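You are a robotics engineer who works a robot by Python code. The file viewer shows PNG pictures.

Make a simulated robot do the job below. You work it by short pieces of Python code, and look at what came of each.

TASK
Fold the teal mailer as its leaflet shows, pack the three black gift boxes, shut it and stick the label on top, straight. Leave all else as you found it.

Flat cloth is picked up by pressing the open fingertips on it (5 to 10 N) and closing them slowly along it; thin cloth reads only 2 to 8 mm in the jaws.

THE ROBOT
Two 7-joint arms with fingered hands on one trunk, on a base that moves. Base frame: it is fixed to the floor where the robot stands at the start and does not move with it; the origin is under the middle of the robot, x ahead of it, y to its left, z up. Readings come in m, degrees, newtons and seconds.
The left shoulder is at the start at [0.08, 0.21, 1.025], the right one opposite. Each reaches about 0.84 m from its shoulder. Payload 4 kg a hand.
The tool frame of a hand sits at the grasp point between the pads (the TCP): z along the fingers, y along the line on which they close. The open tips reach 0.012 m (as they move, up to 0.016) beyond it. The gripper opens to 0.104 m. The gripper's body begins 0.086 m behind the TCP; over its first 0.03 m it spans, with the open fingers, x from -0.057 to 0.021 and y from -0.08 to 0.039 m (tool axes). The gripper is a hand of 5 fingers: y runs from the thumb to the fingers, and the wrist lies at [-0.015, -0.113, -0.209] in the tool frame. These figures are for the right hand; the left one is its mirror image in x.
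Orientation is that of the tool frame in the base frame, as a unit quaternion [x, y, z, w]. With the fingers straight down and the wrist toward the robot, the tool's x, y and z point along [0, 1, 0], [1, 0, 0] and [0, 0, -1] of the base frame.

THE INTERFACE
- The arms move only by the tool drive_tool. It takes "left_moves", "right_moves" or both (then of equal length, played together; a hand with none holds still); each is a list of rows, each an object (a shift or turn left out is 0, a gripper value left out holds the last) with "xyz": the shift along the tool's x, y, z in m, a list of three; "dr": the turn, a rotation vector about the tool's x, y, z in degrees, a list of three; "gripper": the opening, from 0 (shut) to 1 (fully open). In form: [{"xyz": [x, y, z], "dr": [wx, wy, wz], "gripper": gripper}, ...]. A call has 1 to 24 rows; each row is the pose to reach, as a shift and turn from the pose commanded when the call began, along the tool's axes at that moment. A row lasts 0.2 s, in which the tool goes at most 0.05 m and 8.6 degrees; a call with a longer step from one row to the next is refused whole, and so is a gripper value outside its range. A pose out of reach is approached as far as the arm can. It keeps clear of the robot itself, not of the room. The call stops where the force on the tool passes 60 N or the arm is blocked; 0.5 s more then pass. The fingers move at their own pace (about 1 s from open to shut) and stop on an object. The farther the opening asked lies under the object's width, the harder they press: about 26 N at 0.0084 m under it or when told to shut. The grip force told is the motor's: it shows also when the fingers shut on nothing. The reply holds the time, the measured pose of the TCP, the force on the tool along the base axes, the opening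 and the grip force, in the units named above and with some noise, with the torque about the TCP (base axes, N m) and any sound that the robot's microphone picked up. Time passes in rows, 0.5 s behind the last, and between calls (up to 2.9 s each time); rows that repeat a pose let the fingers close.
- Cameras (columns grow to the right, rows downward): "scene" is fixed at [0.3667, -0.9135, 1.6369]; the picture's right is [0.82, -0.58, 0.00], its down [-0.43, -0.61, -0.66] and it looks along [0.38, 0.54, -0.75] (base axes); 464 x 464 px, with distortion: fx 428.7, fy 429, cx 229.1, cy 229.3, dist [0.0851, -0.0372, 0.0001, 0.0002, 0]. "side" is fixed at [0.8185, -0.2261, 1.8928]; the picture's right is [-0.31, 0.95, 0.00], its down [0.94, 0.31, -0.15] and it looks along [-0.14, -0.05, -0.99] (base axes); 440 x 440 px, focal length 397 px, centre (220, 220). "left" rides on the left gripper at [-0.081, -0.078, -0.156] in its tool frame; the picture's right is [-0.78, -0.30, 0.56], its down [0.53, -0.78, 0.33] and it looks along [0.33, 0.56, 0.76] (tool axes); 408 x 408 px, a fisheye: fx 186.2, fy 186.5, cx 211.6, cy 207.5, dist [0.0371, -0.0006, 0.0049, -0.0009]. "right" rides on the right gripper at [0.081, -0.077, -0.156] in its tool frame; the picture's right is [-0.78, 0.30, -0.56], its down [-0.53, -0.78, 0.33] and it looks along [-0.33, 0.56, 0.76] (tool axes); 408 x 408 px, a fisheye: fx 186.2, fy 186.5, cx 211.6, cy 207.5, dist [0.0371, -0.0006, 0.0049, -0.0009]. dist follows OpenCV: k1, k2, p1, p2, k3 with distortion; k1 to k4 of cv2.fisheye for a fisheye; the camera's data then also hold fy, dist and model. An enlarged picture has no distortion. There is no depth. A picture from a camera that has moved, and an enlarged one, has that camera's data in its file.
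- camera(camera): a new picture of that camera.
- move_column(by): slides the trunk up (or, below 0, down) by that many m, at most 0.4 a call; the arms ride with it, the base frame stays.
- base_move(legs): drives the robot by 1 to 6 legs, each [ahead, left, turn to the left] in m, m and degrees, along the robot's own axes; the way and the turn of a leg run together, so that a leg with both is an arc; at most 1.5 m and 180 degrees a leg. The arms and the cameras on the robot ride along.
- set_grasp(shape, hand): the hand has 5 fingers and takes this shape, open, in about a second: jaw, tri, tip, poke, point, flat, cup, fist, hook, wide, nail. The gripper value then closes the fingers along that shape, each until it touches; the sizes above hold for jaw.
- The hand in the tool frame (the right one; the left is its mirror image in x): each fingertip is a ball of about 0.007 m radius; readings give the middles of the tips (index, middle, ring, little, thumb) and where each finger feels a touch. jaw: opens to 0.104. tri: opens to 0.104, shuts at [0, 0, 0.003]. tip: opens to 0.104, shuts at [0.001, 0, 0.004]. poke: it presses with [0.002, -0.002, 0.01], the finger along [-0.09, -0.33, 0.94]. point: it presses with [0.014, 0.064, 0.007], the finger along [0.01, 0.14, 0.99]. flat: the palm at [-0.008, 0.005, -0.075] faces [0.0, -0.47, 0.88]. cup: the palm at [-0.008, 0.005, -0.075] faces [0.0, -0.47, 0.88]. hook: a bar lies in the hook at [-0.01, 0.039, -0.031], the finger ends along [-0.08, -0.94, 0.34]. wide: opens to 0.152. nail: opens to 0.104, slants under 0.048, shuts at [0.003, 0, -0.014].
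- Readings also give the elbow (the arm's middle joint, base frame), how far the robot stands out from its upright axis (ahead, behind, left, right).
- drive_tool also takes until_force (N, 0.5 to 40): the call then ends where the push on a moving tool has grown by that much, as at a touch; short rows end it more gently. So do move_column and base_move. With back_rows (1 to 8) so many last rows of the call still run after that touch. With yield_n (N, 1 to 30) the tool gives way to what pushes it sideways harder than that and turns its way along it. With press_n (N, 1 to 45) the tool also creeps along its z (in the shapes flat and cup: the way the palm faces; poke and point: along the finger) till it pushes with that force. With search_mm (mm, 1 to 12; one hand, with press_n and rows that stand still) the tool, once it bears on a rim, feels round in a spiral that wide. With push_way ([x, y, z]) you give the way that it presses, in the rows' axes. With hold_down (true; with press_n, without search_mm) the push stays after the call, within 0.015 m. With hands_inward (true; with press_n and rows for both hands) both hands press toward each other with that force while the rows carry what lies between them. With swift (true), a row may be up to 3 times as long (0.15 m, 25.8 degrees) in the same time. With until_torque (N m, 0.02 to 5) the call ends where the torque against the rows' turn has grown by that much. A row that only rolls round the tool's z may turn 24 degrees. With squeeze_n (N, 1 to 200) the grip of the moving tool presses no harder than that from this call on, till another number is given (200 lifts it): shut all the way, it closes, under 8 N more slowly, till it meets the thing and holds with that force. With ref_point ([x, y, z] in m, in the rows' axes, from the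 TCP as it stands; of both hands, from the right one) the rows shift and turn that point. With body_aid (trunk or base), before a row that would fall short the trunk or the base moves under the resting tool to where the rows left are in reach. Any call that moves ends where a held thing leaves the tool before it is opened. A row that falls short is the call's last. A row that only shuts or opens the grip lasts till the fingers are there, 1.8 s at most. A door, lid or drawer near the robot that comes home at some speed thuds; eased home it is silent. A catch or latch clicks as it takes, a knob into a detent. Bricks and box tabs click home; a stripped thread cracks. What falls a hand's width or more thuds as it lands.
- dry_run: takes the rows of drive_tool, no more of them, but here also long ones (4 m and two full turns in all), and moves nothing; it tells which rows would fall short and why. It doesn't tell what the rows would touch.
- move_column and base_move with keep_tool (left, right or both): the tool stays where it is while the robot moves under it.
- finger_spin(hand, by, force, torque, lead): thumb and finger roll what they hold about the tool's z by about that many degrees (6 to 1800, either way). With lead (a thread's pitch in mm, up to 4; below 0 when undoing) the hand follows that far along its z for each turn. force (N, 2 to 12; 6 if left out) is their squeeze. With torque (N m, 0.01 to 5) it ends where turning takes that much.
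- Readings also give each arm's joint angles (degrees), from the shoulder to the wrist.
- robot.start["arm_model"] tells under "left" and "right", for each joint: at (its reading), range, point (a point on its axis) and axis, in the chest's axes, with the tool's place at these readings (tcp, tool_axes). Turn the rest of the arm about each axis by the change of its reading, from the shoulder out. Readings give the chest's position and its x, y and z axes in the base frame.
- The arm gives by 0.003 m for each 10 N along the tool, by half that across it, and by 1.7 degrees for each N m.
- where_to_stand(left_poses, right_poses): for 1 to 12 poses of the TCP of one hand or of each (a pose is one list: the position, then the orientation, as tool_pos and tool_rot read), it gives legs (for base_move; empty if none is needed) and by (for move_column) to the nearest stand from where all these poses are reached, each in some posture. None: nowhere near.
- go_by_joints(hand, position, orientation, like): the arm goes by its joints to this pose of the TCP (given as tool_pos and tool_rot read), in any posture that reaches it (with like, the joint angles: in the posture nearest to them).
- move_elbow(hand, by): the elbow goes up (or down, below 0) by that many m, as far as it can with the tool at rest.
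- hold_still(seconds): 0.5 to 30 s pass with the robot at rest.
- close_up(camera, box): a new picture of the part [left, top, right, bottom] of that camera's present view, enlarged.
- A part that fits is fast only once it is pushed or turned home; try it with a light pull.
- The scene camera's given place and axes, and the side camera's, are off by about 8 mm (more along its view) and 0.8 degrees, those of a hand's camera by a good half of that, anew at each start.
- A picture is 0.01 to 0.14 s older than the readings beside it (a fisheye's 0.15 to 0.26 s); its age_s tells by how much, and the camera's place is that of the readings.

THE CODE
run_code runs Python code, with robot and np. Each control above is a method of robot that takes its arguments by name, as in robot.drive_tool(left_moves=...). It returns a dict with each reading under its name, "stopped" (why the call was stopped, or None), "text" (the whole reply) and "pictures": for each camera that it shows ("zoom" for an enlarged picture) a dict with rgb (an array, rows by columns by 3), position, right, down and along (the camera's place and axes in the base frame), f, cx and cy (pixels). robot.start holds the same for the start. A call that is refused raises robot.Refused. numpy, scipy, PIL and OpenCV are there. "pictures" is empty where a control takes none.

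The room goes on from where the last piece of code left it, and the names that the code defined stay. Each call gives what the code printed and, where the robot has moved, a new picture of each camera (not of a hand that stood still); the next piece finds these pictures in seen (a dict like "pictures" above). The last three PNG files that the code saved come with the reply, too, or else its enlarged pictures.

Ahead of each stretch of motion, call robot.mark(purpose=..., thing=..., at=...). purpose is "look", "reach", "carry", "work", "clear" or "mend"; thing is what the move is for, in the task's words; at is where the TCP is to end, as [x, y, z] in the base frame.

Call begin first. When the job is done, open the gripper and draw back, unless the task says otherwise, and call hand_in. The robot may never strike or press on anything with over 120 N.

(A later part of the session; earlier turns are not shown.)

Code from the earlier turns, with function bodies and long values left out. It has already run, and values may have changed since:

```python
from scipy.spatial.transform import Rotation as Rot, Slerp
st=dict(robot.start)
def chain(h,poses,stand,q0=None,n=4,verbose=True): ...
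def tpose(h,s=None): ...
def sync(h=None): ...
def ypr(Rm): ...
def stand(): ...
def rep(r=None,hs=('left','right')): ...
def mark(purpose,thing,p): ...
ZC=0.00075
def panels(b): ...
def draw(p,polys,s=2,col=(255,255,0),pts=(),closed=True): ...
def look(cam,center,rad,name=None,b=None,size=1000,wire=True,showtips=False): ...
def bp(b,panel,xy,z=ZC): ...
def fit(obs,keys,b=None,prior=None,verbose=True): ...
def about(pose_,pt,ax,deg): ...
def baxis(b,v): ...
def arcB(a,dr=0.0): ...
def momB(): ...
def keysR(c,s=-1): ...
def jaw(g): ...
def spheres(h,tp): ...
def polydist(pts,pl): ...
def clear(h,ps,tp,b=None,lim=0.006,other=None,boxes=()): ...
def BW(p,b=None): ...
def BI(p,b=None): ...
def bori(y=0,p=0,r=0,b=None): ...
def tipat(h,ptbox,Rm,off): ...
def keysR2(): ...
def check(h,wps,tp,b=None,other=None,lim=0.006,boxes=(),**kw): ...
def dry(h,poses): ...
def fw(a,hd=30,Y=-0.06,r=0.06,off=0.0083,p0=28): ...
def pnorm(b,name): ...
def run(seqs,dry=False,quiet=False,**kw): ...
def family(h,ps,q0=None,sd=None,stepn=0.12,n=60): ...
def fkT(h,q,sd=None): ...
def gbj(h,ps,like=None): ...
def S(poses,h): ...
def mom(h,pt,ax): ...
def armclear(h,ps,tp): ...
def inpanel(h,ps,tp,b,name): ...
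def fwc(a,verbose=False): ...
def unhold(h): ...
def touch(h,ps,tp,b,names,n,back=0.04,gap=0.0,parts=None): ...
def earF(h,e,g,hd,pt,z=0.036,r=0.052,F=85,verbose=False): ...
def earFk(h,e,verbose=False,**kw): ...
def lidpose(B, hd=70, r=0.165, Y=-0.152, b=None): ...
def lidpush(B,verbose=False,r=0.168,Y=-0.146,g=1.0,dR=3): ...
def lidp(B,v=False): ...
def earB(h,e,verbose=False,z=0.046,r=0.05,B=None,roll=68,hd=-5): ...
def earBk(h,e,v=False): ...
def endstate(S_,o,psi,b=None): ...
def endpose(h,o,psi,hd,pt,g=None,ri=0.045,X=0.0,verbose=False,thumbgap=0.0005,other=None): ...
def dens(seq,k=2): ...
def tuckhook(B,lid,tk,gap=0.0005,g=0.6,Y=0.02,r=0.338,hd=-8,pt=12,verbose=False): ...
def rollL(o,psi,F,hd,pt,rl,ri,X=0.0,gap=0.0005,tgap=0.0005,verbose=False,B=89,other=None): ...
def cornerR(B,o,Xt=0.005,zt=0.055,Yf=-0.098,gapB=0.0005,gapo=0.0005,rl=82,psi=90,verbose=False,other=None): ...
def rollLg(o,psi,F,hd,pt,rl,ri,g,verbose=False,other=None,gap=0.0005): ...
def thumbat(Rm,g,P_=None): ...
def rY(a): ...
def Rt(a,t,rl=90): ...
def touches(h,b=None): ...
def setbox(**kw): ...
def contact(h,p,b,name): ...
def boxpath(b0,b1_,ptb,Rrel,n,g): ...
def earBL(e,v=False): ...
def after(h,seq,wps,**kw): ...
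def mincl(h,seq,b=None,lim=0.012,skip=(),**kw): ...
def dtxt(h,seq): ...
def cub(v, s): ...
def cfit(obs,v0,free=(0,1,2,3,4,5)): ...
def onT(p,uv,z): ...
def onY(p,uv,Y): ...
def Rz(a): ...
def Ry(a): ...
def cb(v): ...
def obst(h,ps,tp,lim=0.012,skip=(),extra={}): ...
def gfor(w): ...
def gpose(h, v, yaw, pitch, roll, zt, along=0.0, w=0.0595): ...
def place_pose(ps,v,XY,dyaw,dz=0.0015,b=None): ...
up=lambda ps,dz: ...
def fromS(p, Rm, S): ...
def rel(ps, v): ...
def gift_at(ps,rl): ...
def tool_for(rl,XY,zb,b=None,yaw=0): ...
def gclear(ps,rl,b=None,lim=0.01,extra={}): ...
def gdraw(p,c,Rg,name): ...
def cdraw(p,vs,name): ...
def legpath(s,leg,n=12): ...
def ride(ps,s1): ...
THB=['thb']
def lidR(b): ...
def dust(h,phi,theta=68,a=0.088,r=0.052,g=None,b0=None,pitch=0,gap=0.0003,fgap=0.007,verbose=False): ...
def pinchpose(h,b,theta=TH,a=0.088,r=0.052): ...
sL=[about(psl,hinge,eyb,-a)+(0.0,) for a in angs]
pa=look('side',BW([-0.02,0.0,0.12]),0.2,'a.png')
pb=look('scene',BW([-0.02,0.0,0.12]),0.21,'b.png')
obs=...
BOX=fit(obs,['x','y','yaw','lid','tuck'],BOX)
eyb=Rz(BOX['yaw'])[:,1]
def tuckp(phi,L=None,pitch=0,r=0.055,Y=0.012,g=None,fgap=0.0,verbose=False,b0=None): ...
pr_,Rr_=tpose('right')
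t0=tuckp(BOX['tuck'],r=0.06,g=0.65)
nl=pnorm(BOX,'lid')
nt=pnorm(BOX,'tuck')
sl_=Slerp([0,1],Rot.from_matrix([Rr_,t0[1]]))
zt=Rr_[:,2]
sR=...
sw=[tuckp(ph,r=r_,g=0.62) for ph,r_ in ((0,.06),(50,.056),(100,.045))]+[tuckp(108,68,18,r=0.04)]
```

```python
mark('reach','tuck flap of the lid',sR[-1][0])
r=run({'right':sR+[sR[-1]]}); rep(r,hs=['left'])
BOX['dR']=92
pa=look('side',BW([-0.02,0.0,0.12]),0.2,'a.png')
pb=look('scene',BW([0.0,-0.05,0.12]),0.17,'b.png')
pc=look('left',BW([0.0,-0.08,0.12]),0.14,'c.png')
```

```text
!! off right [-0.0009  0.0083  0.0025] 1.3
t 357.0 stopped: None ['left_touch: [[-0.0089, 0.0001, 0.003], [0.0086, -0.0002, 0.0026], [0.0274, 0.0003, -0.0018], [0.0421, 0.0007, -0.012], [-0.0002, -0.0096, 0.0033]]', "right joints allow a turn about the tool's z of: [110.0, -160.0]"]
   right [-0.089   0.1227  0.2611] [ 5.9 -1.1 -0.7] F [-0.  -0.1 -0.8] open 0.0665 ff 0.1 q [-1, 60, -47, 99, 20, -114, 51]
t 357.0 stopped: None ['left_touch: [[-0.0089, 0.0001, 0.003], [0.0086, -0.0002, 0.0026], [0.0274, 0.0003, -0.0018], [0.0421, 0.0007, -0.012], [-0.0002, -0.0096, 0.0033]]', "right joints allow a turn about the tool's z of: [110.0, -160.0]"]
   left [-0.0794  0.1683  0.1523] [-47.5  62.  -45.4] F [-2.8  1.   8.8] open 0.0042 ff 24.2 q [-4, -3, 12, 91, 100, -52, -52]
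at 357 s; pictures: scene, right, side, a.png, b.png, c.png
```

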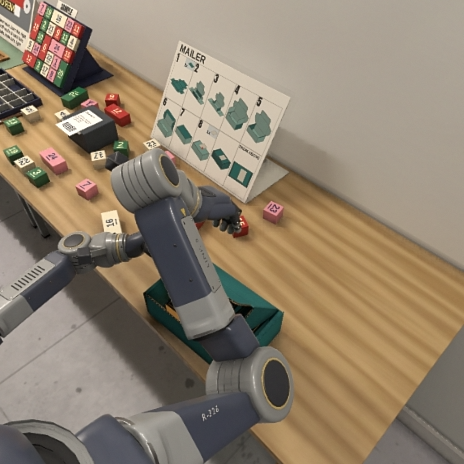

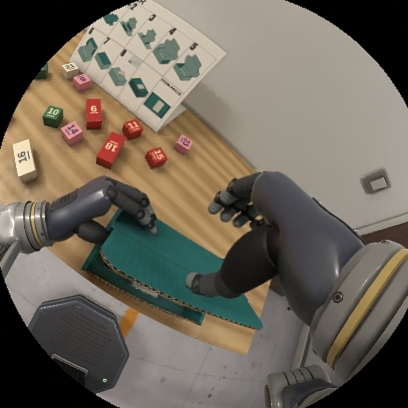

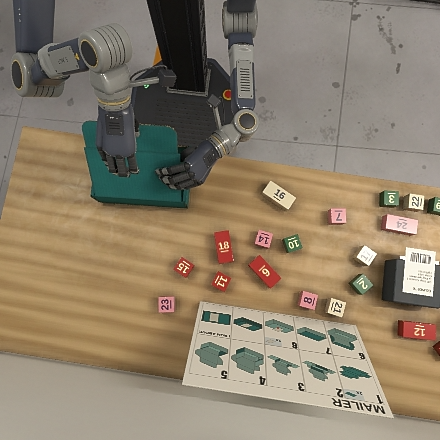

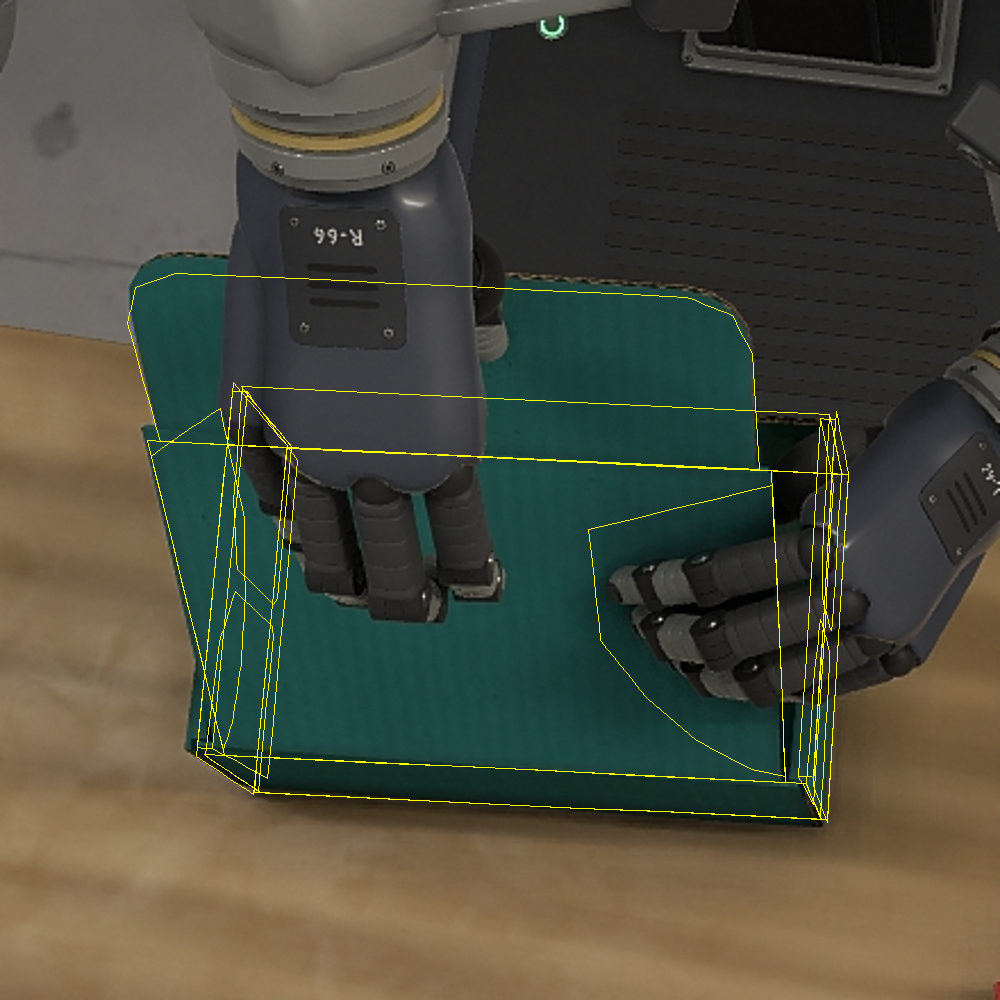

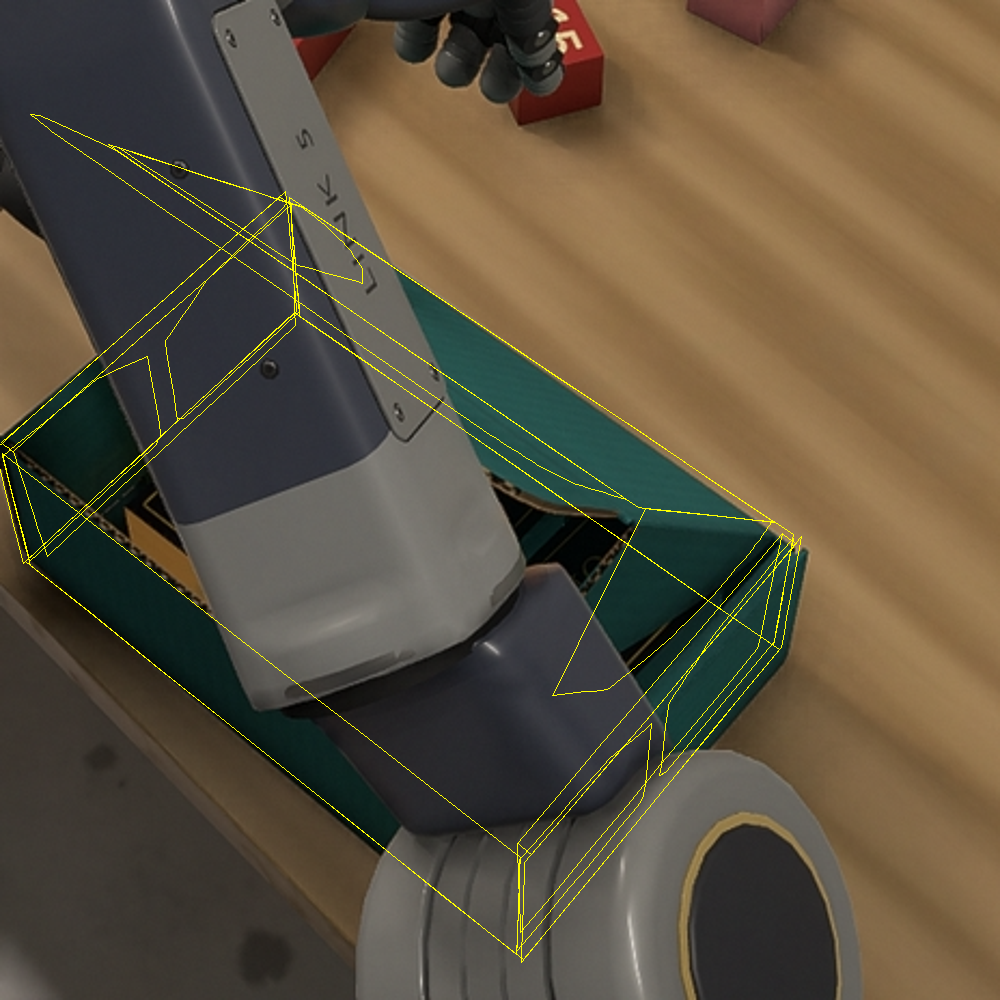

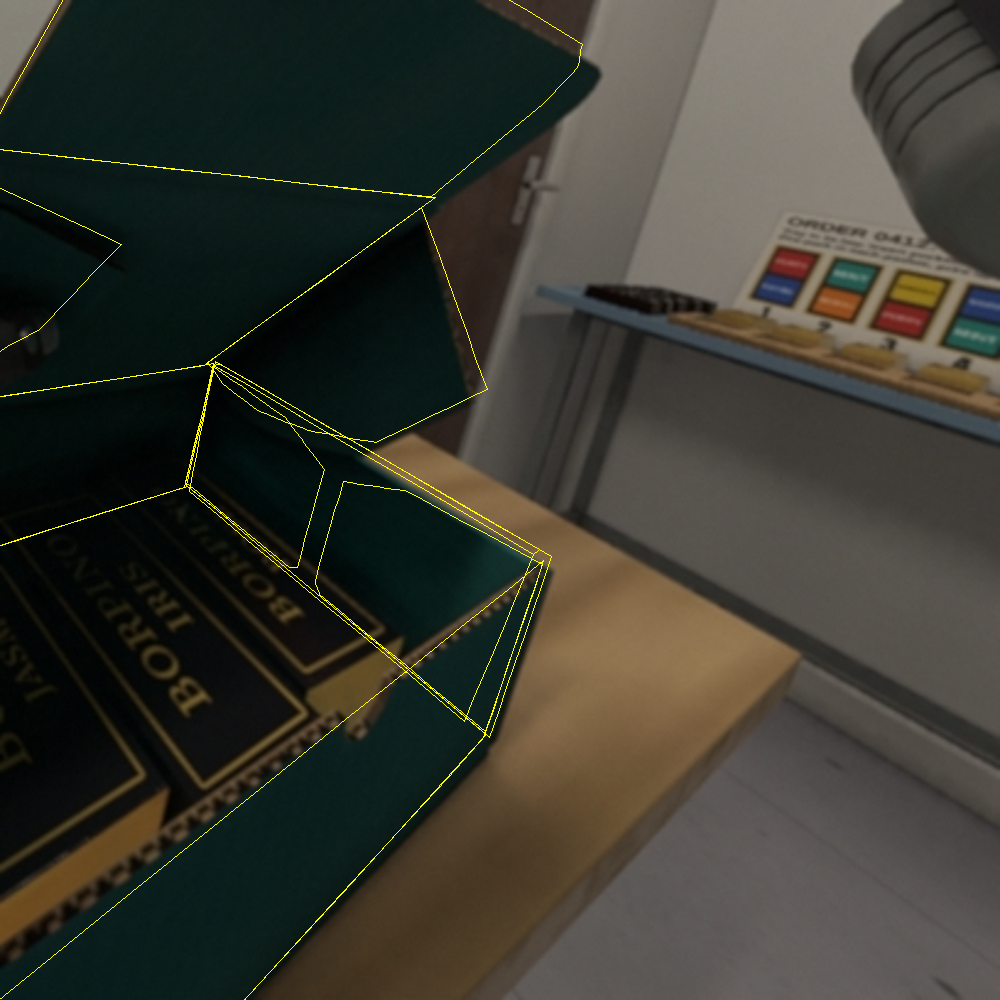

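```python
obs=[(pa,(142,425),'lid',(0.3035,-0.1115)),(pa,(772,467),'lid',(0.3035,0.1115)),(pa,(824,824),'base',(0.0765,0.1225)),(pa,(186,748),'oR',(0.0775,-0.201)),(pb,(808,551),'oR',(0.0775,-0.201)),(pb,(787,658),'base',(0.0765,-0.1225)),(pa,(166,254),'tuck',(0.3755,-0.086)),(pa,(688,281),'tuck',(0.3755,0.086)),(pc,(470,393),'dR',(0.272,-0.18)),(pc,(551,568),'oR',(-0.0775,-0.201))]
BOX=fit(obs,['x','y','yaw','lid','tuck','dR'],BOX)
exb=Rz(BOX['yaw'])[:,0]; eyb=Rz(BOX['yaw'])[:,1]
sync('right')
sw=[tuckp(ph,r=r_,pitch=4,g=0.65,Y=0.014) for ph,r_ in ((0,.06),(10,.06),(21,.06),(33,.059),(45,.058),(57,.056),(69,.054),(80,.051),(90,.049),(98,.047),(100,.047))]
print(dtxt('right',sw))
for ph,a_ in zip((80,90,98),sw[-4:-1]): print(clear('right',a_[:2],jaw(0.65),dict(BOX,tuck=ph),0.012,other=('left',tpose('left'),jaw(0.04))))
```

```text
{'x': (-0.0959, 0.5), 'y': (0.099, 0.5), 'yaw': (5.1481, 0.2), 'lid': (37.8336, 0.5), 'tuck': (-1.0155, 1.9), 'dR': (108.278, 1.9)}
res mm [1.7 2.2 2.4 1.  1.3 1.5 3.5 2.1 1.2 4.5]
every row is in reach
{'idxT:lid': 9, 'midT:lid': 9, 'thb2:tuck': 7, 'thbT:tuck': 0, 'OTHER idxT/idxT': 34}
{'idxT:lid': 9, 'midT:lid': 9, 'thb2:tuck': 7, 'thbT:tuck': 0, 'OTHER idxT/idxT': 30}
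{'midT:lid': 9, 'thb2:tuck': 6, 'thbT:tuck': 0, 'OTHER idxT/idxT': 28}
at 357 s; pictures: scene, side
```

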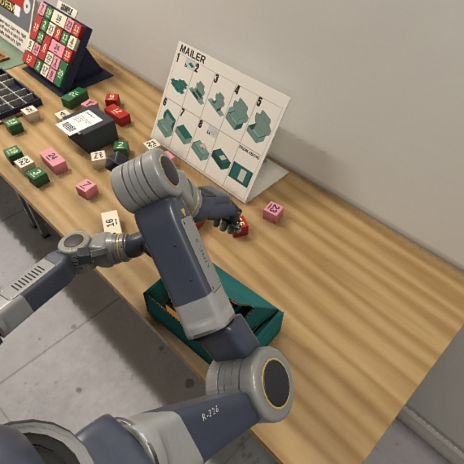

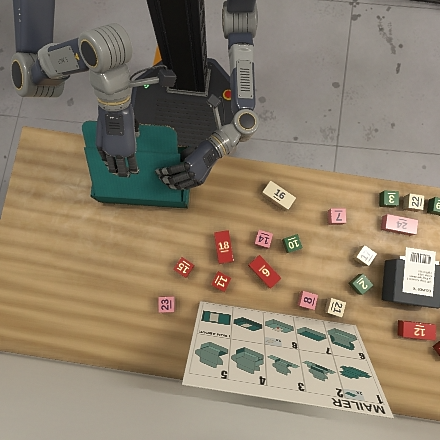

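```python
def multi(p,bs,names,name):
    E=[panels(b)[k_][1] for b in bs for k_ in names]+[panels(bs[0])[k_][1] for k_ in ('lid','sR','sL')]
    draw(p,E,s=p['s']).save(name)
pb=look('scene',BW([0.02,-0.11,0.12]),0.09,'a.png',wire=False); multi(pb,[dict(BOX,dR=v) for v in (90,100,110)],['dR'],'b.png')
pc=look('left',BW([0.0,-0.11,0.12]),0.09,None,wire=False); multi(pc,[dict(BOX,dR=v) for v in (90,100,110)],['dR'],'c.png')
```

```text
at 357 s; pictures: a.png, b.png, c.png
```

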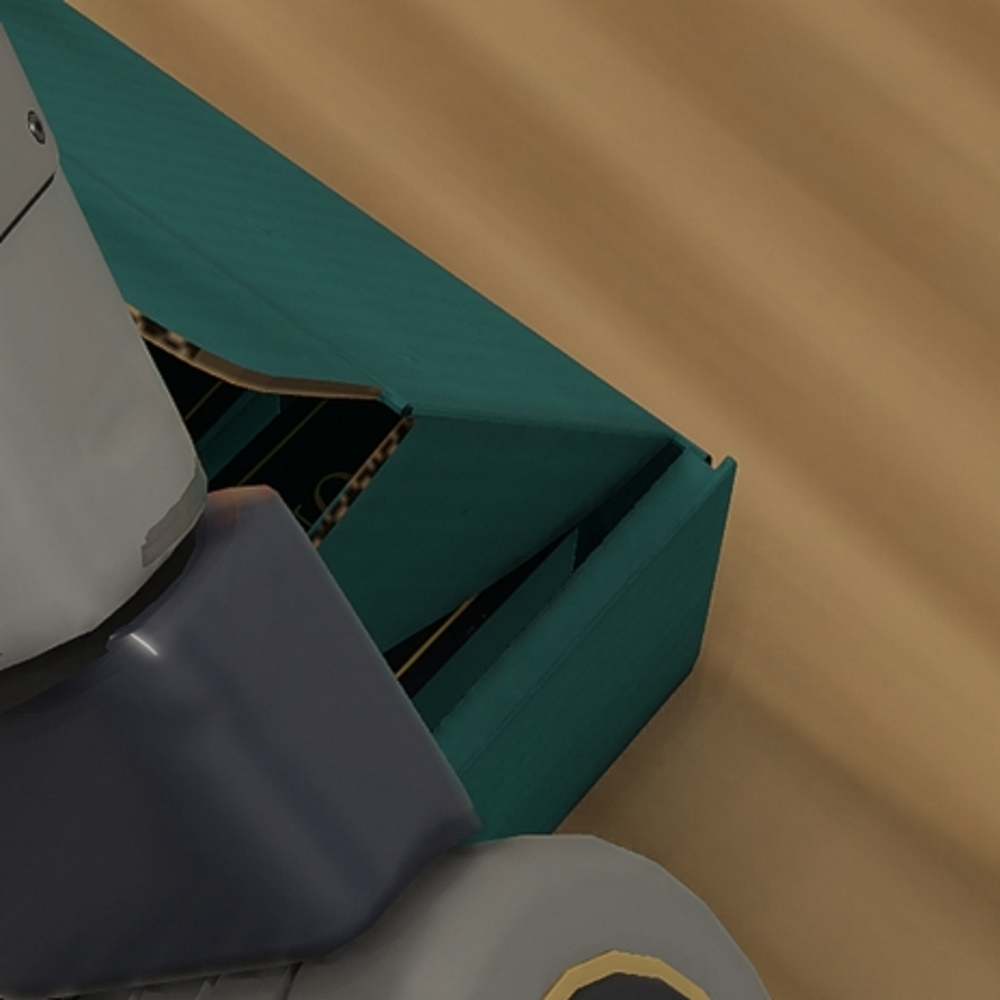

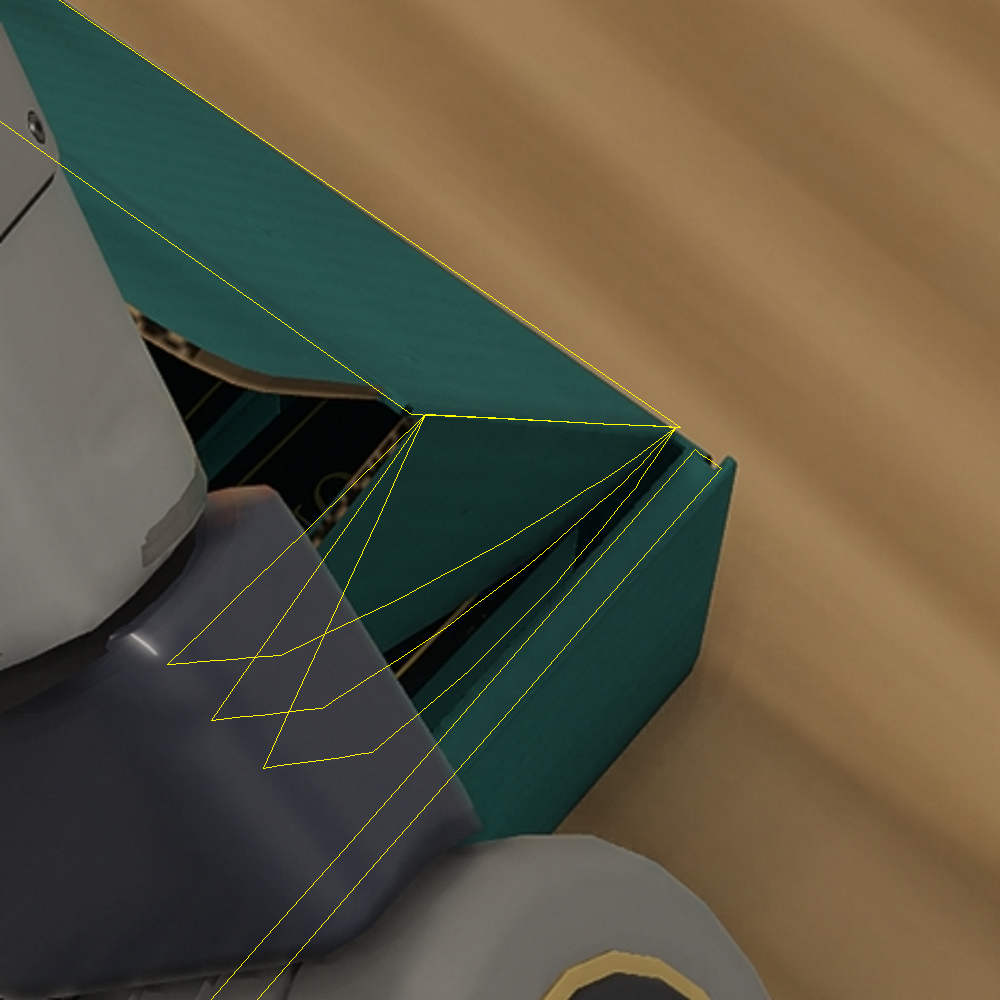

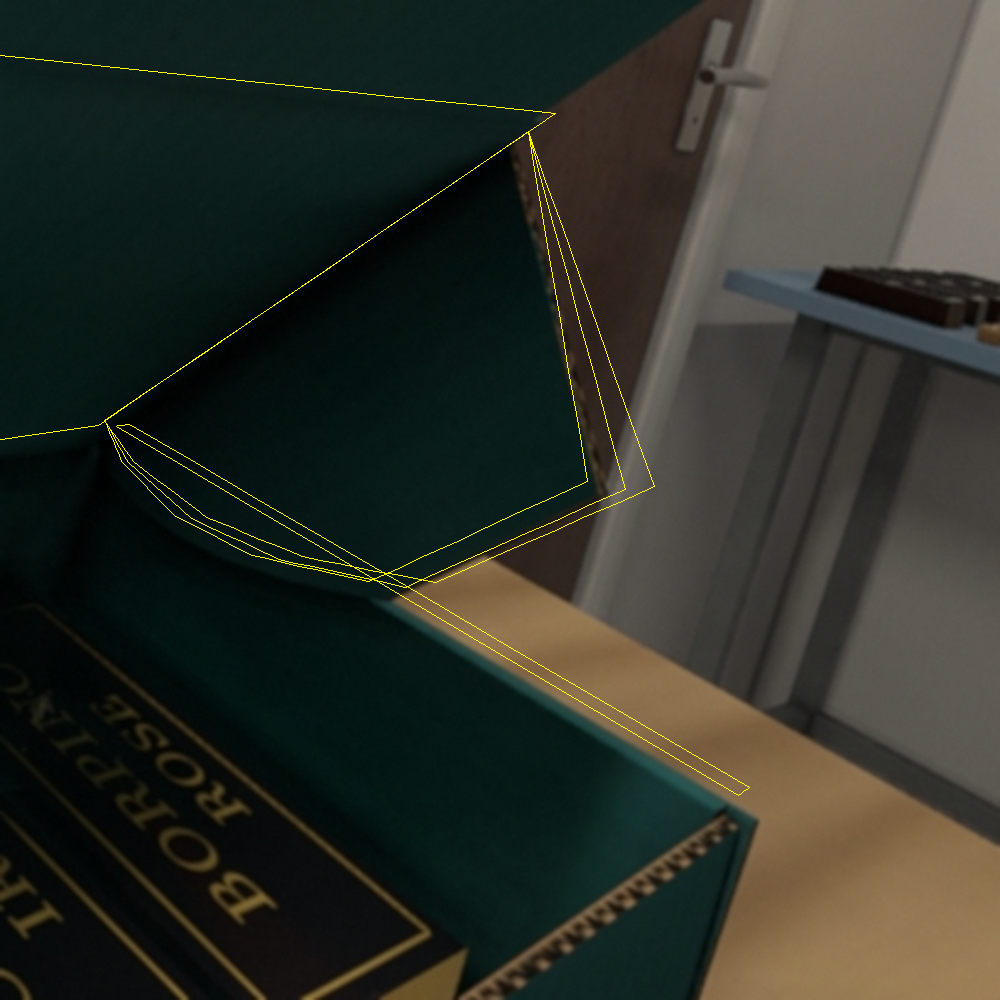

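```python
print('scene back-outer',np.round(BI(onT(pb,(575,535),0.0349)),4),np.round(BI(onT(pb,(412,700),0.0349)),4),'wall inner top',np.round(BI(onT(pb,(690,447),0.080)),4),np.round(BI(onT(pb,(430,735),0.080)),4),'outer top',np.round(BI(onT(pb,(736,460),0.080)),4),'outer foot',np.round(BI(onT(pb,(695,668),0.0)),4),np.round(BI(onT(pb,(555,830),0.0)),4))
print('left cam front-outer',np.round(BI(onT(pc,(467,945),0.0349)),4),np.round(BI(onT(pc,(35,595),0.0349)),4))
pd=look('left',BW([-0.02,-0.02,0.04]),0.12,'c.png',wire=False)
pe=look('scene',BW([0.04,-0.105,0.06]),0.045,'a.png',wire=False)
```

```text
scene back-outer [ 0.0679 -0.0972  0.0349] [ 0.0193 -0.0948  0.0349] wall inner top [ 0.0735 -0.1156  0.08  ] [-0.0047 -0.1147  0.08  ] outer top [ 0.0767 -0.1238  0.08  ] outer foot [ 0.0772 -0.1232  0.    ] [ 0.0312 -0.1228  0.    ]
left cam front-outer [-0.0498 -0.0875  0.0349] [ 0.0673 -0.0889  0.0349]
at 357 s; pictures: c.png, a.png
```

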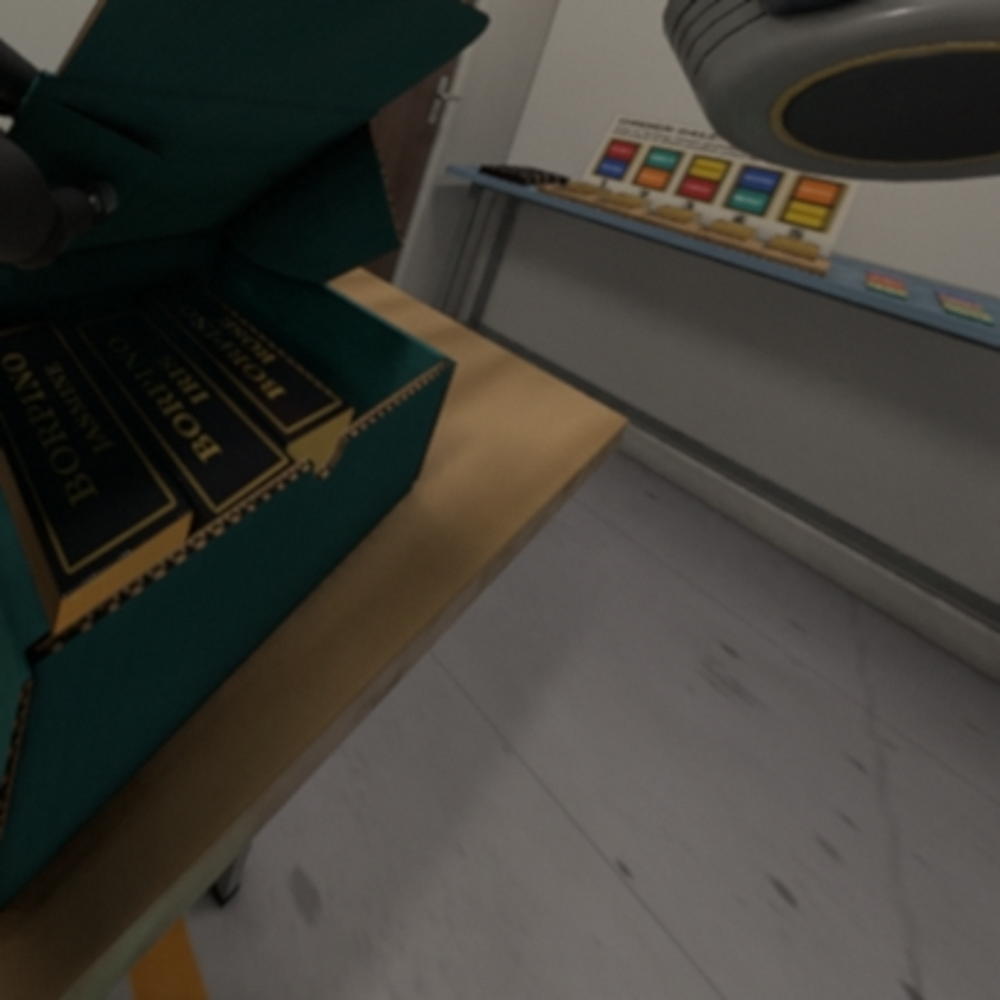

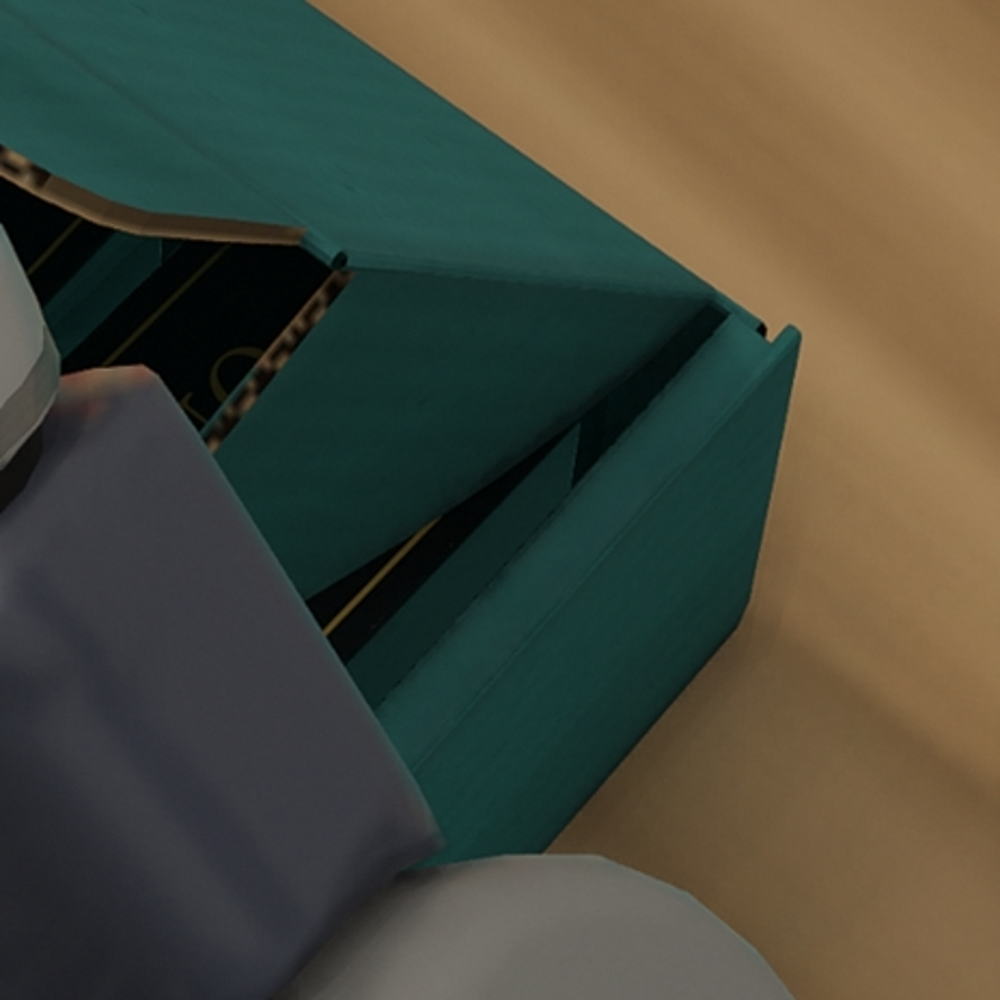

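```python
BOX['dR']=103
mark('work','tuck flap of the lid',sw[-1][0])
r=run({'right':sw}); rep(r,hs=['left'])
print(touches('right'))
b=dict(BOX,tuck=100)
pa=look('side',BW([-0.02,0.0,0.12]),0.2,'a.png',b=b)
pb=look('scene',BW([0.0,-0.03,0.12]),0.19,'b.png',b=b)
pc=look('left',BW([-0.03,0.0,0.13]),0.13,'c.png',b=b)
```

```text
!! off right [ 0.001  -0.0047 -0.0008] 0.4
t 359.7 stopped: None ['left_touch: [[-0.0053, -0.0018, 0.0038], [0.0117, -0.0007, 0.0026], [0.0282, 0.0002, -0.0007], [0.0436, 0.0009, -0.0115], [0.0034, -0.0106, 0.0031]]', 'right_touch: [-, -, -, -, [-0.0007, -0.0424, 0.0082]]', "right joints allow a turn about the tool's z of: [20.0, -230.0]"]
   right [-0.1074  0.1072  0.1718] [5.3 3.6 0. ] F [-3.5 -2.3  3. ] open 0.0693 ff 0.0 q [8, 43, -61, 107, 6, -102, 54]
t 359.7 stopped: None ['left_touch: [[-0.0053, -0.0018, 0.0038], [0.0117, -0.0007, 0.0026], [0.0282, 0.0002, -0.0007], [0.0436, 0.0009, -0.0115], [0.0034, -0.0106, 0.0031]]', 'right_touch: [-, -, -, -, [-0.0007, -0.0424, 0.0082]]', "right joints allow a turn about the tool's z of: [20.0, -230.0]"]
   left [-0.0766  0.1688  0.1469] [-47.   61.8 -45. ] F [3.8 2.2 0.1] open 0.0026 ff 24.2 q [-4, -2, 12, 90, 101, -52, -53]
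[None, None, None, None, [-0.0525, 0.0084, 0.161]]
at 360 s; pictures: scene, right, left, side, a.png, b.png, c.png
```

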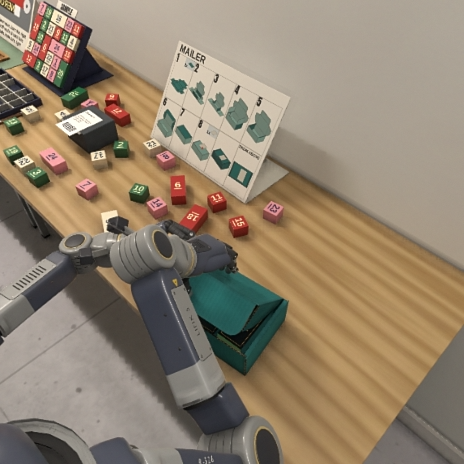

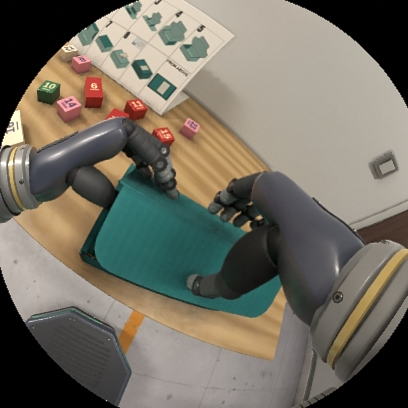

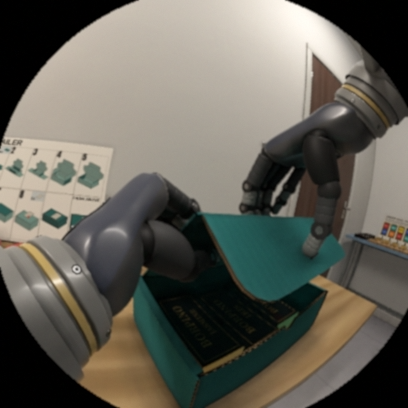

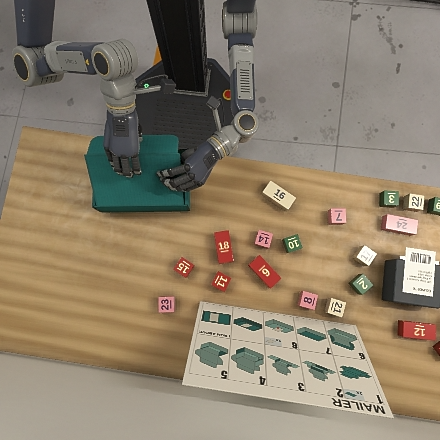

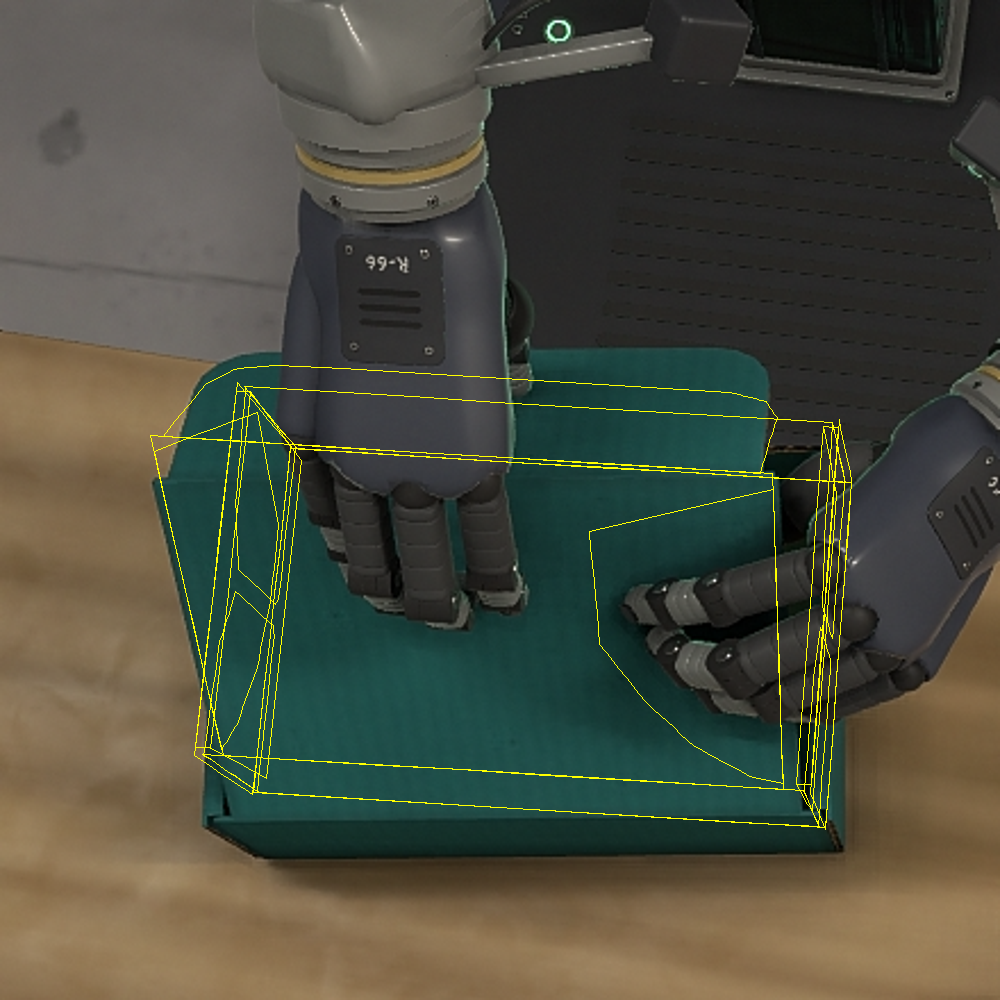

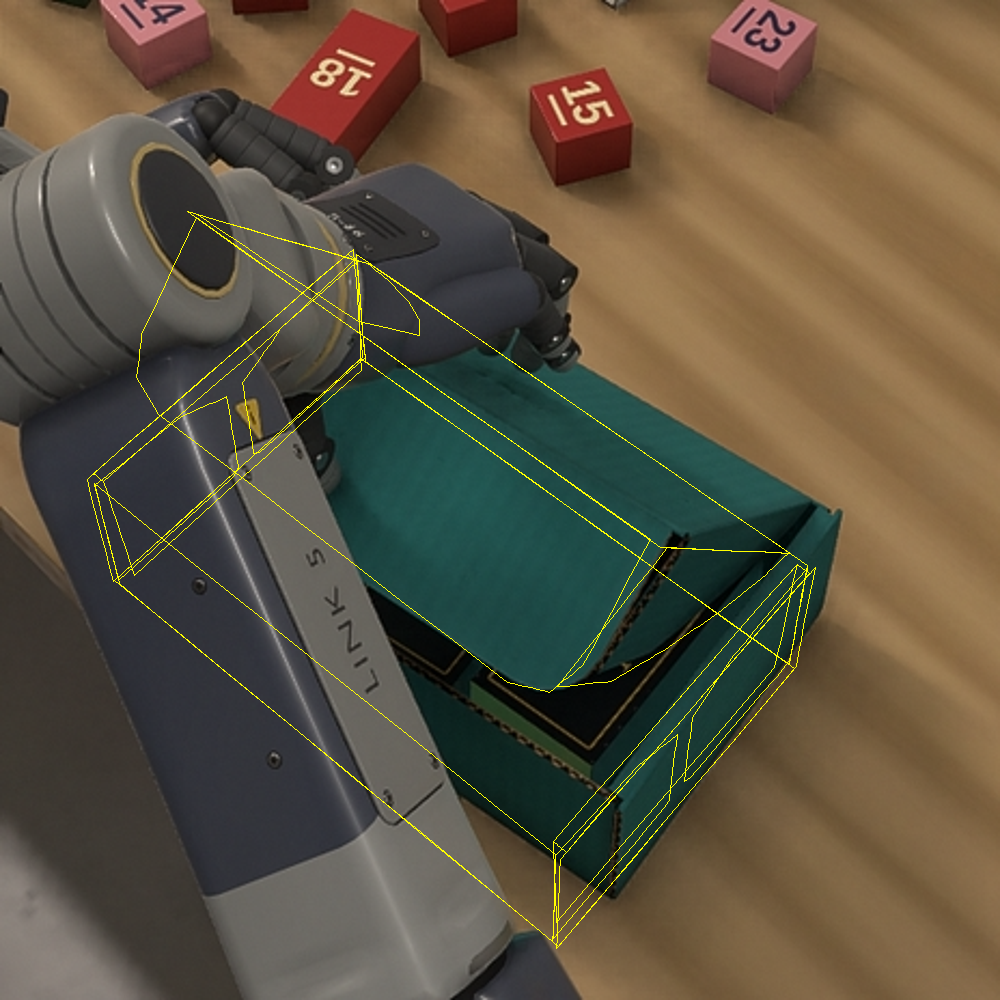

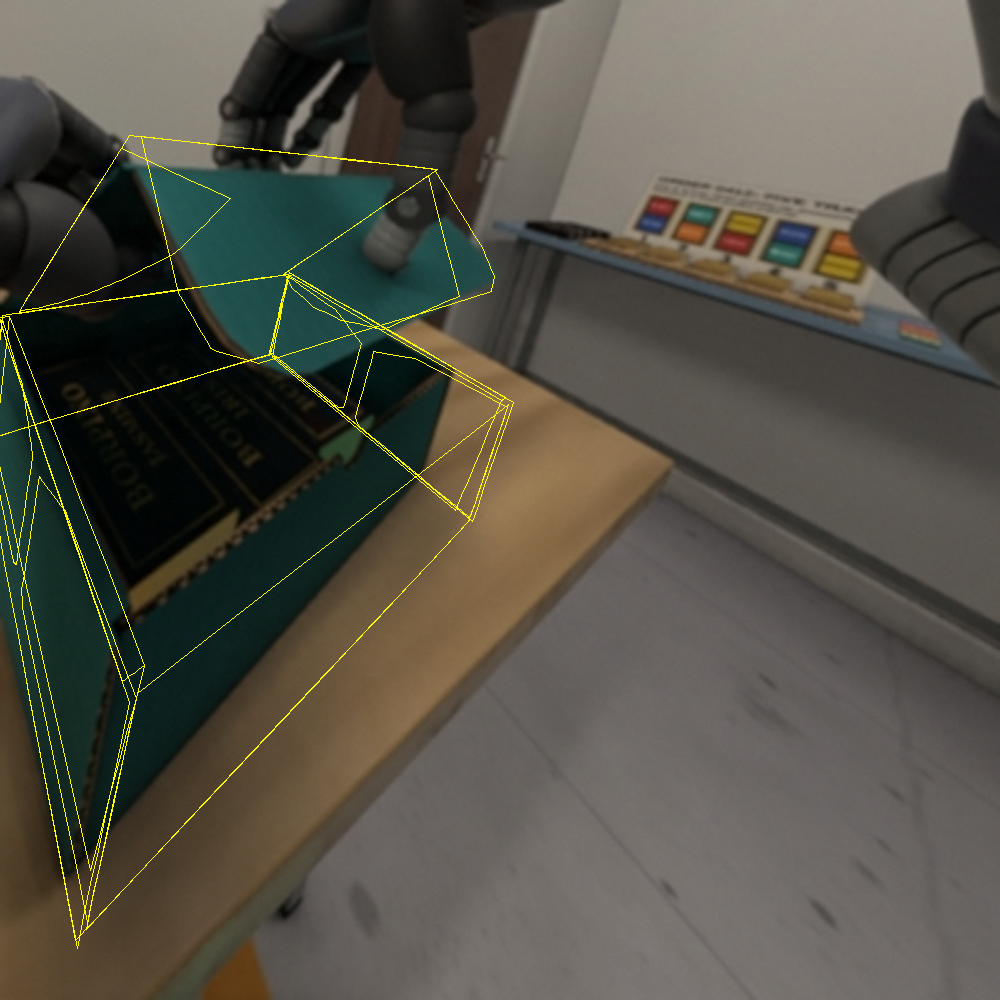

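```python
obs=[(pa,(152,480),'lid',(0.3035,-0.1115)),(pa,(775,472),'lid',(0.3035,0.1115)),(pa,(203,826),'oR',(0.0775,-0.201)),(pa,(844,852),'base',(0.0765,0.1225)),(pa,(262,857),'base',(0.0765,-0.1225)),(pa,(258,353),'tuck',(0.3755,-0.086)),(pa,(712,349),'tuck',(0.3755,0.086)),
 (pb,(840,511),'oR',(0.0775,-0.201)),(pb,(621,800),'oR',(-0.0775,-0.201)),(pb,(614,897),'base',(-0.0765,-0.1225)),(pb,(685,535),'lid',(0.3035,-0.1115)),(pb,(548,691),'tuck',(0.3755,-0.086))]
BOX=fit(obs,['x','y','yaw','lid','tuck'],dict(BOX,tuck=80,lid=44))
exb=Rz(BOX['yaw'])[:,0]; eyb=Rz(BOX['yaw'])[:,1]
print('right tips on tuck',np.round(inpanel('right',tpose('right'),np.array(st['right_fingertips']),BOX,'tuck')[4]-[0.3035,0,0],4))
print('right tips on lid',np.round(inpanel('right',tpose('right'),np.array(st['right_fingertips']),BOX,'lid')[:3]-[0.1545,0,0],4))
print('left tips in lid',np.round(inpanel('left',tpose('left'),np.array(st['left_fingertips'])*[-1,1,1],BOX,'lid'),4))
def tuck2(phi,L,r,g,Y=0.01,fgap=0.0,verbose=False):
    lo,hi=-30,60
    for _ in range(12):
        pt=(lo+hi)/2; ps=tuckp(phi,L,pt,r,Y,g); b=dict(BOX,tuck=phi,lid=L); d=(ZC-inpanel('right',ps[:2],jaw(g),b,'lid')[:3,2]).min()-0.0083
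        if d>fgap: hi=pt
        else: lo=pt
    if verbose: print('pitch %.1f'%pt,end=' ')
    return tuckp(phi,L,pt,r,Y,g,verbose=verbose)
for g in (0.55,0.6):
    for ph,L,r_ in ((85,BOX['lid'],.054),(95,BOX['lid'],.052),(104,BOX['lid'],.05),(105,60,.048),(105,66,.045),(100,72,.035),(96,78,.024)): tuck2(ph,L,r_,g,verbose=True)
```

```text
{'x': (-0.0774, 0.5), 'y': (0.1016, 0.4), 'yaw': (9.6593, 0.2), 'lid': (44.5298, 0.4), 'tuck': (75.6607, 0.9)}
res mm [ 1.8  1.7  1.   2.4  0.6  1.   0.5  0.8  3.2  0.8  1.5 10.2]
right tips on tuck [ 0.0493  0.0116 -0.0053]
right tips on lid [[ 0.1107  0.0134 -0.0176]
 [ 0.1116 -0.003  -0.017 ]
 [ 0.1141 -0.0203 -0.0192]]
left tips in lid [[ 0.2525  0.0607 -0.0031]
 [ 0.2361  0.0689 -0.0045]
 [ 0.2239  0.0795 -0.0038]
 [ 0.2125  0.0946 -0.0033]
 [ 0.2448  0.0653  0.015 ]]
pitch 13.9 85 44.5298 g 0.55 ('thbT', 'tuck', 0) TCP [-0.04   0.01   0.168] idx a 0.125 {'idx2:lid': 5, 'idxT:lid': 0, 'midT:lid': 0, 'rngT:lid': 3, 'OTHER idxT/idxT': 37} {}
pitch 13.2 95 44.5298 g 0.55 ('thbT', 'tuck', 0) TCP [-0.033  0.01   0.162] idx a 0.115 {'idx2:lid': 5, 'idxT:lid': 0, 'midT:lid': 0, 'rngT:lid': 3, 'OTHER idxT/idxT': 32} {'thb1:tuck': 9}
pitch 10.4 104 44.5298 g 0.55 ('thbT', 'tuck', 0) TCP [-0.026  0.01   0.156] idx a 0.104 {'idx2:lid': 5, 'idxT:lid': 0, 'midT:lid': 0, 'rngT:lid': 3, 'OTHER idx2/idxT': 29} {'thb1:tuck': 7}
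pitch 23.2 105 60 g 0.55 ('thbT', 'tuck', 0) TCP [-0.041  0.01   0.126] idx a 0.101 {'idx2:lid': 6, 'idxT:lid': 0, 'midT:lid': 0, 'rngT:lid': 3, 'OTHER idx2/idxT': 32} {}
pitch 25.6 105 66 g 0.55 ('thbT', 'tuck', 0) TCP [-0.043  0.01   0.114] idx a 0.098 {'idx2:lid': 6, 'idxT:lid': 0, 'midT:lid': 0, 'rngT:lid': 3, 'OTHER idx2/thbT': 33} {}
pitch 21.0 100 72 g 0.55 ('thbT', 'tuck', 0) TCP [-0.045  0.01   0.107] idx a 0.095 {'thbT:F': 5, 'idxT:lid': 0, 'midT:lid': 0, 'rngT:lid': 4, 'OTHER idx2/thbT': 32} {}
pitch 16.5 96 78 g 0.55 ('thbT', 'tuck', 0) TCP [-0.046  0.01   0.099] idx a 0.091 {'thbT:F': 2, 'idxT:lid': 1, 'midT:lid': 0, 'rngT:lid': 4, 'OTHER idx1/thbT': 31} {}
pitch 8.1 85 44.5298 g 0.60 ('thbT', 'tuck', 0) TCP [-0.037  0.01   0.165] idx a 0.115 {'idx2:lid': 5, 'idxT:lid': 0, 'midT:lid': 0, 'rngT:lid': 3, 'OTHER idx2/idxT': 33} {}
pitch 7.5 95 44.5298 g 0.60 ('thbT', 'tuck', 0) TCP [-0.03   0.01   0.158] idx a 0.106 {'idx2:lid': 5, 'idxT:lid': 0, 'midT:lid': 0, 'rngT:lid': 3, 'OTHER idx2/idxT': 29} {'thb1:tuck': 9}
pitch 5.2 104 44.5298 g 0.60 ('thbT', 'tuck', 0) TCP [-0.023  0.01   0.153] idx a 0.095 {'idx2:lid': 6, 'idxT:lid': 0, 'midT:lid': 0, 'rngT:lid': 3, 'OTHER idx2/idxT': 27} {'thb1:tuck': 7}
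pitch 18.4 105 60 g 0.60 ('thbT', 'tuck', 0) TCP [-0.037  0.01   0.124] idx a 0.093 {'idx2:lid': 6, 'idxT:lid': 0, 'midT:lid': 0, 'rngT:lid': 3, 'OTHER idx2/idxT': 28} {}
pitch 21.4 105 66 g 0.60 ('thbT', 'tuck', 0) TCP [-0.039  0.01   0.113] idx a 0.091 {'idx2:lid': 6, 'idxT:lid': 0, 'midT:lid': 0, 'rngT:lid': 4, 'OTHER idx2/idxT': 30} {}
pitch 18.1 100 72 g 0.60 ('thbT', 'tuck', 0) TCP [-0.042  0.01   0.106] idx a 0.088 {'thbT:F': 5, 'idxT:lid': 1, 'midT:lid': 0, 'rngT:lid': 4, 'OTHER idx1/idxT': 30} {}
pitch 14.5 96 78 g 0.60 ('thbT', 'tuck', 0) TCP [-0.043  0.01   0.099] idx a 0.085 {'thbT:F': 2, 'idxT:lid': 1, 'midT:lid': 0, 'rngT:lid': 4, 'OTHER idx1/thbT': 29} {}
at 360 s; pictures: none, as the robot has not moved
```

```python
L0=BOX['lid']
sw=[tuck2(78,L0,0.05,0.65,fgap=0.003),tuck2(84,L0,0.05,0.65),tuck2(91,L0,0.05,0.65,fgap=-0.001),tuck2(98,L0,0.05,0.65,fgap=-0.001),tuck2(104,L0,0.05,0.65,fgap=-0.001)]
sw+=[sw[-1]]
sync('right')
print(dtxt('right',sw),[np.round(ypr(a_[1])[1],1) for a_ in sw])
mark('work','tuck flap of the lid',sw[-1][0])
r=run({'right':sw}); rep(r,hs=['left'])
print(touches('right'))
b=dict(BOX,tuck=103)
pa=look('side',BW([-0.02,0.0,0.12]),0.2,'a.png',b=b)
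pb=look('scene',BW([-0.01,-0.06,0.12]),0.15,'b.png',b=b)
pc=look('left',BW([-0.03,0.03,0.12]),0.12,'c.png',b=b)
```

```text
every row is in reach [np.float64(0.7), np.float64(-0.6), np.float64(-0.3), np.float64(0.3), np.float64(0.2), np.float64(0.2)]
t 361.8 stopped: None ['left_touch: [[-0.0055, -0.0022, 0.0035], [0.0112, -0.0011, 0.0036], [0.0283, -0.001, -0.0026], [0.0437, 0.0002, -0.0115], [0.0024, -0.0111, 0.0029]]', 'right_touch: [[0.0054, 0.0356, 0.0092], -, -, -, [0.001, -0.0356, 0.0062]]', "right joints allow a turn about the tool's z of: [30.0, -210.0]"]
   right [-0.0985  0.1106  0.149 ] [10. -0.  0.] F [-2.1 -0.4  4.1] open 0.0658 ff 0.2 q [10, 42, -60, 103, 11, -96, 48]
t 361.8 stopped: None ['left_touch: [[-0.0055, -0.0022, 0.0035], [0.0112, -0.0011, 0.0036], [0.0283, -0.001, -0.0026], [0.0437, 0.0002, -0.0115], [0.0024, -0.0111, 0.0029]]', 'right_touch: [[0.0054, 0.0356, 0.0092], -, -, -, [0.001, -0.0356, 0.0062]]', "right joints allow a turn about the tool's z of: [30.0, -210.0]"]
   left [-0.0765  0.1681  0.1475] [-47.   61.8 -44.9] F [ 1.7  1.8 -0.7] open 0.0026 ff 23.7 q [-4, -2, 12, 90, 101, -52, -53]
[[0.0162, 0.0181, 0.1398], None, None, None, [-0.0549, 0.0132, 0.1428]]
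at 362 s; pictures: scene, right, side, a.png, b.png, c.png
```

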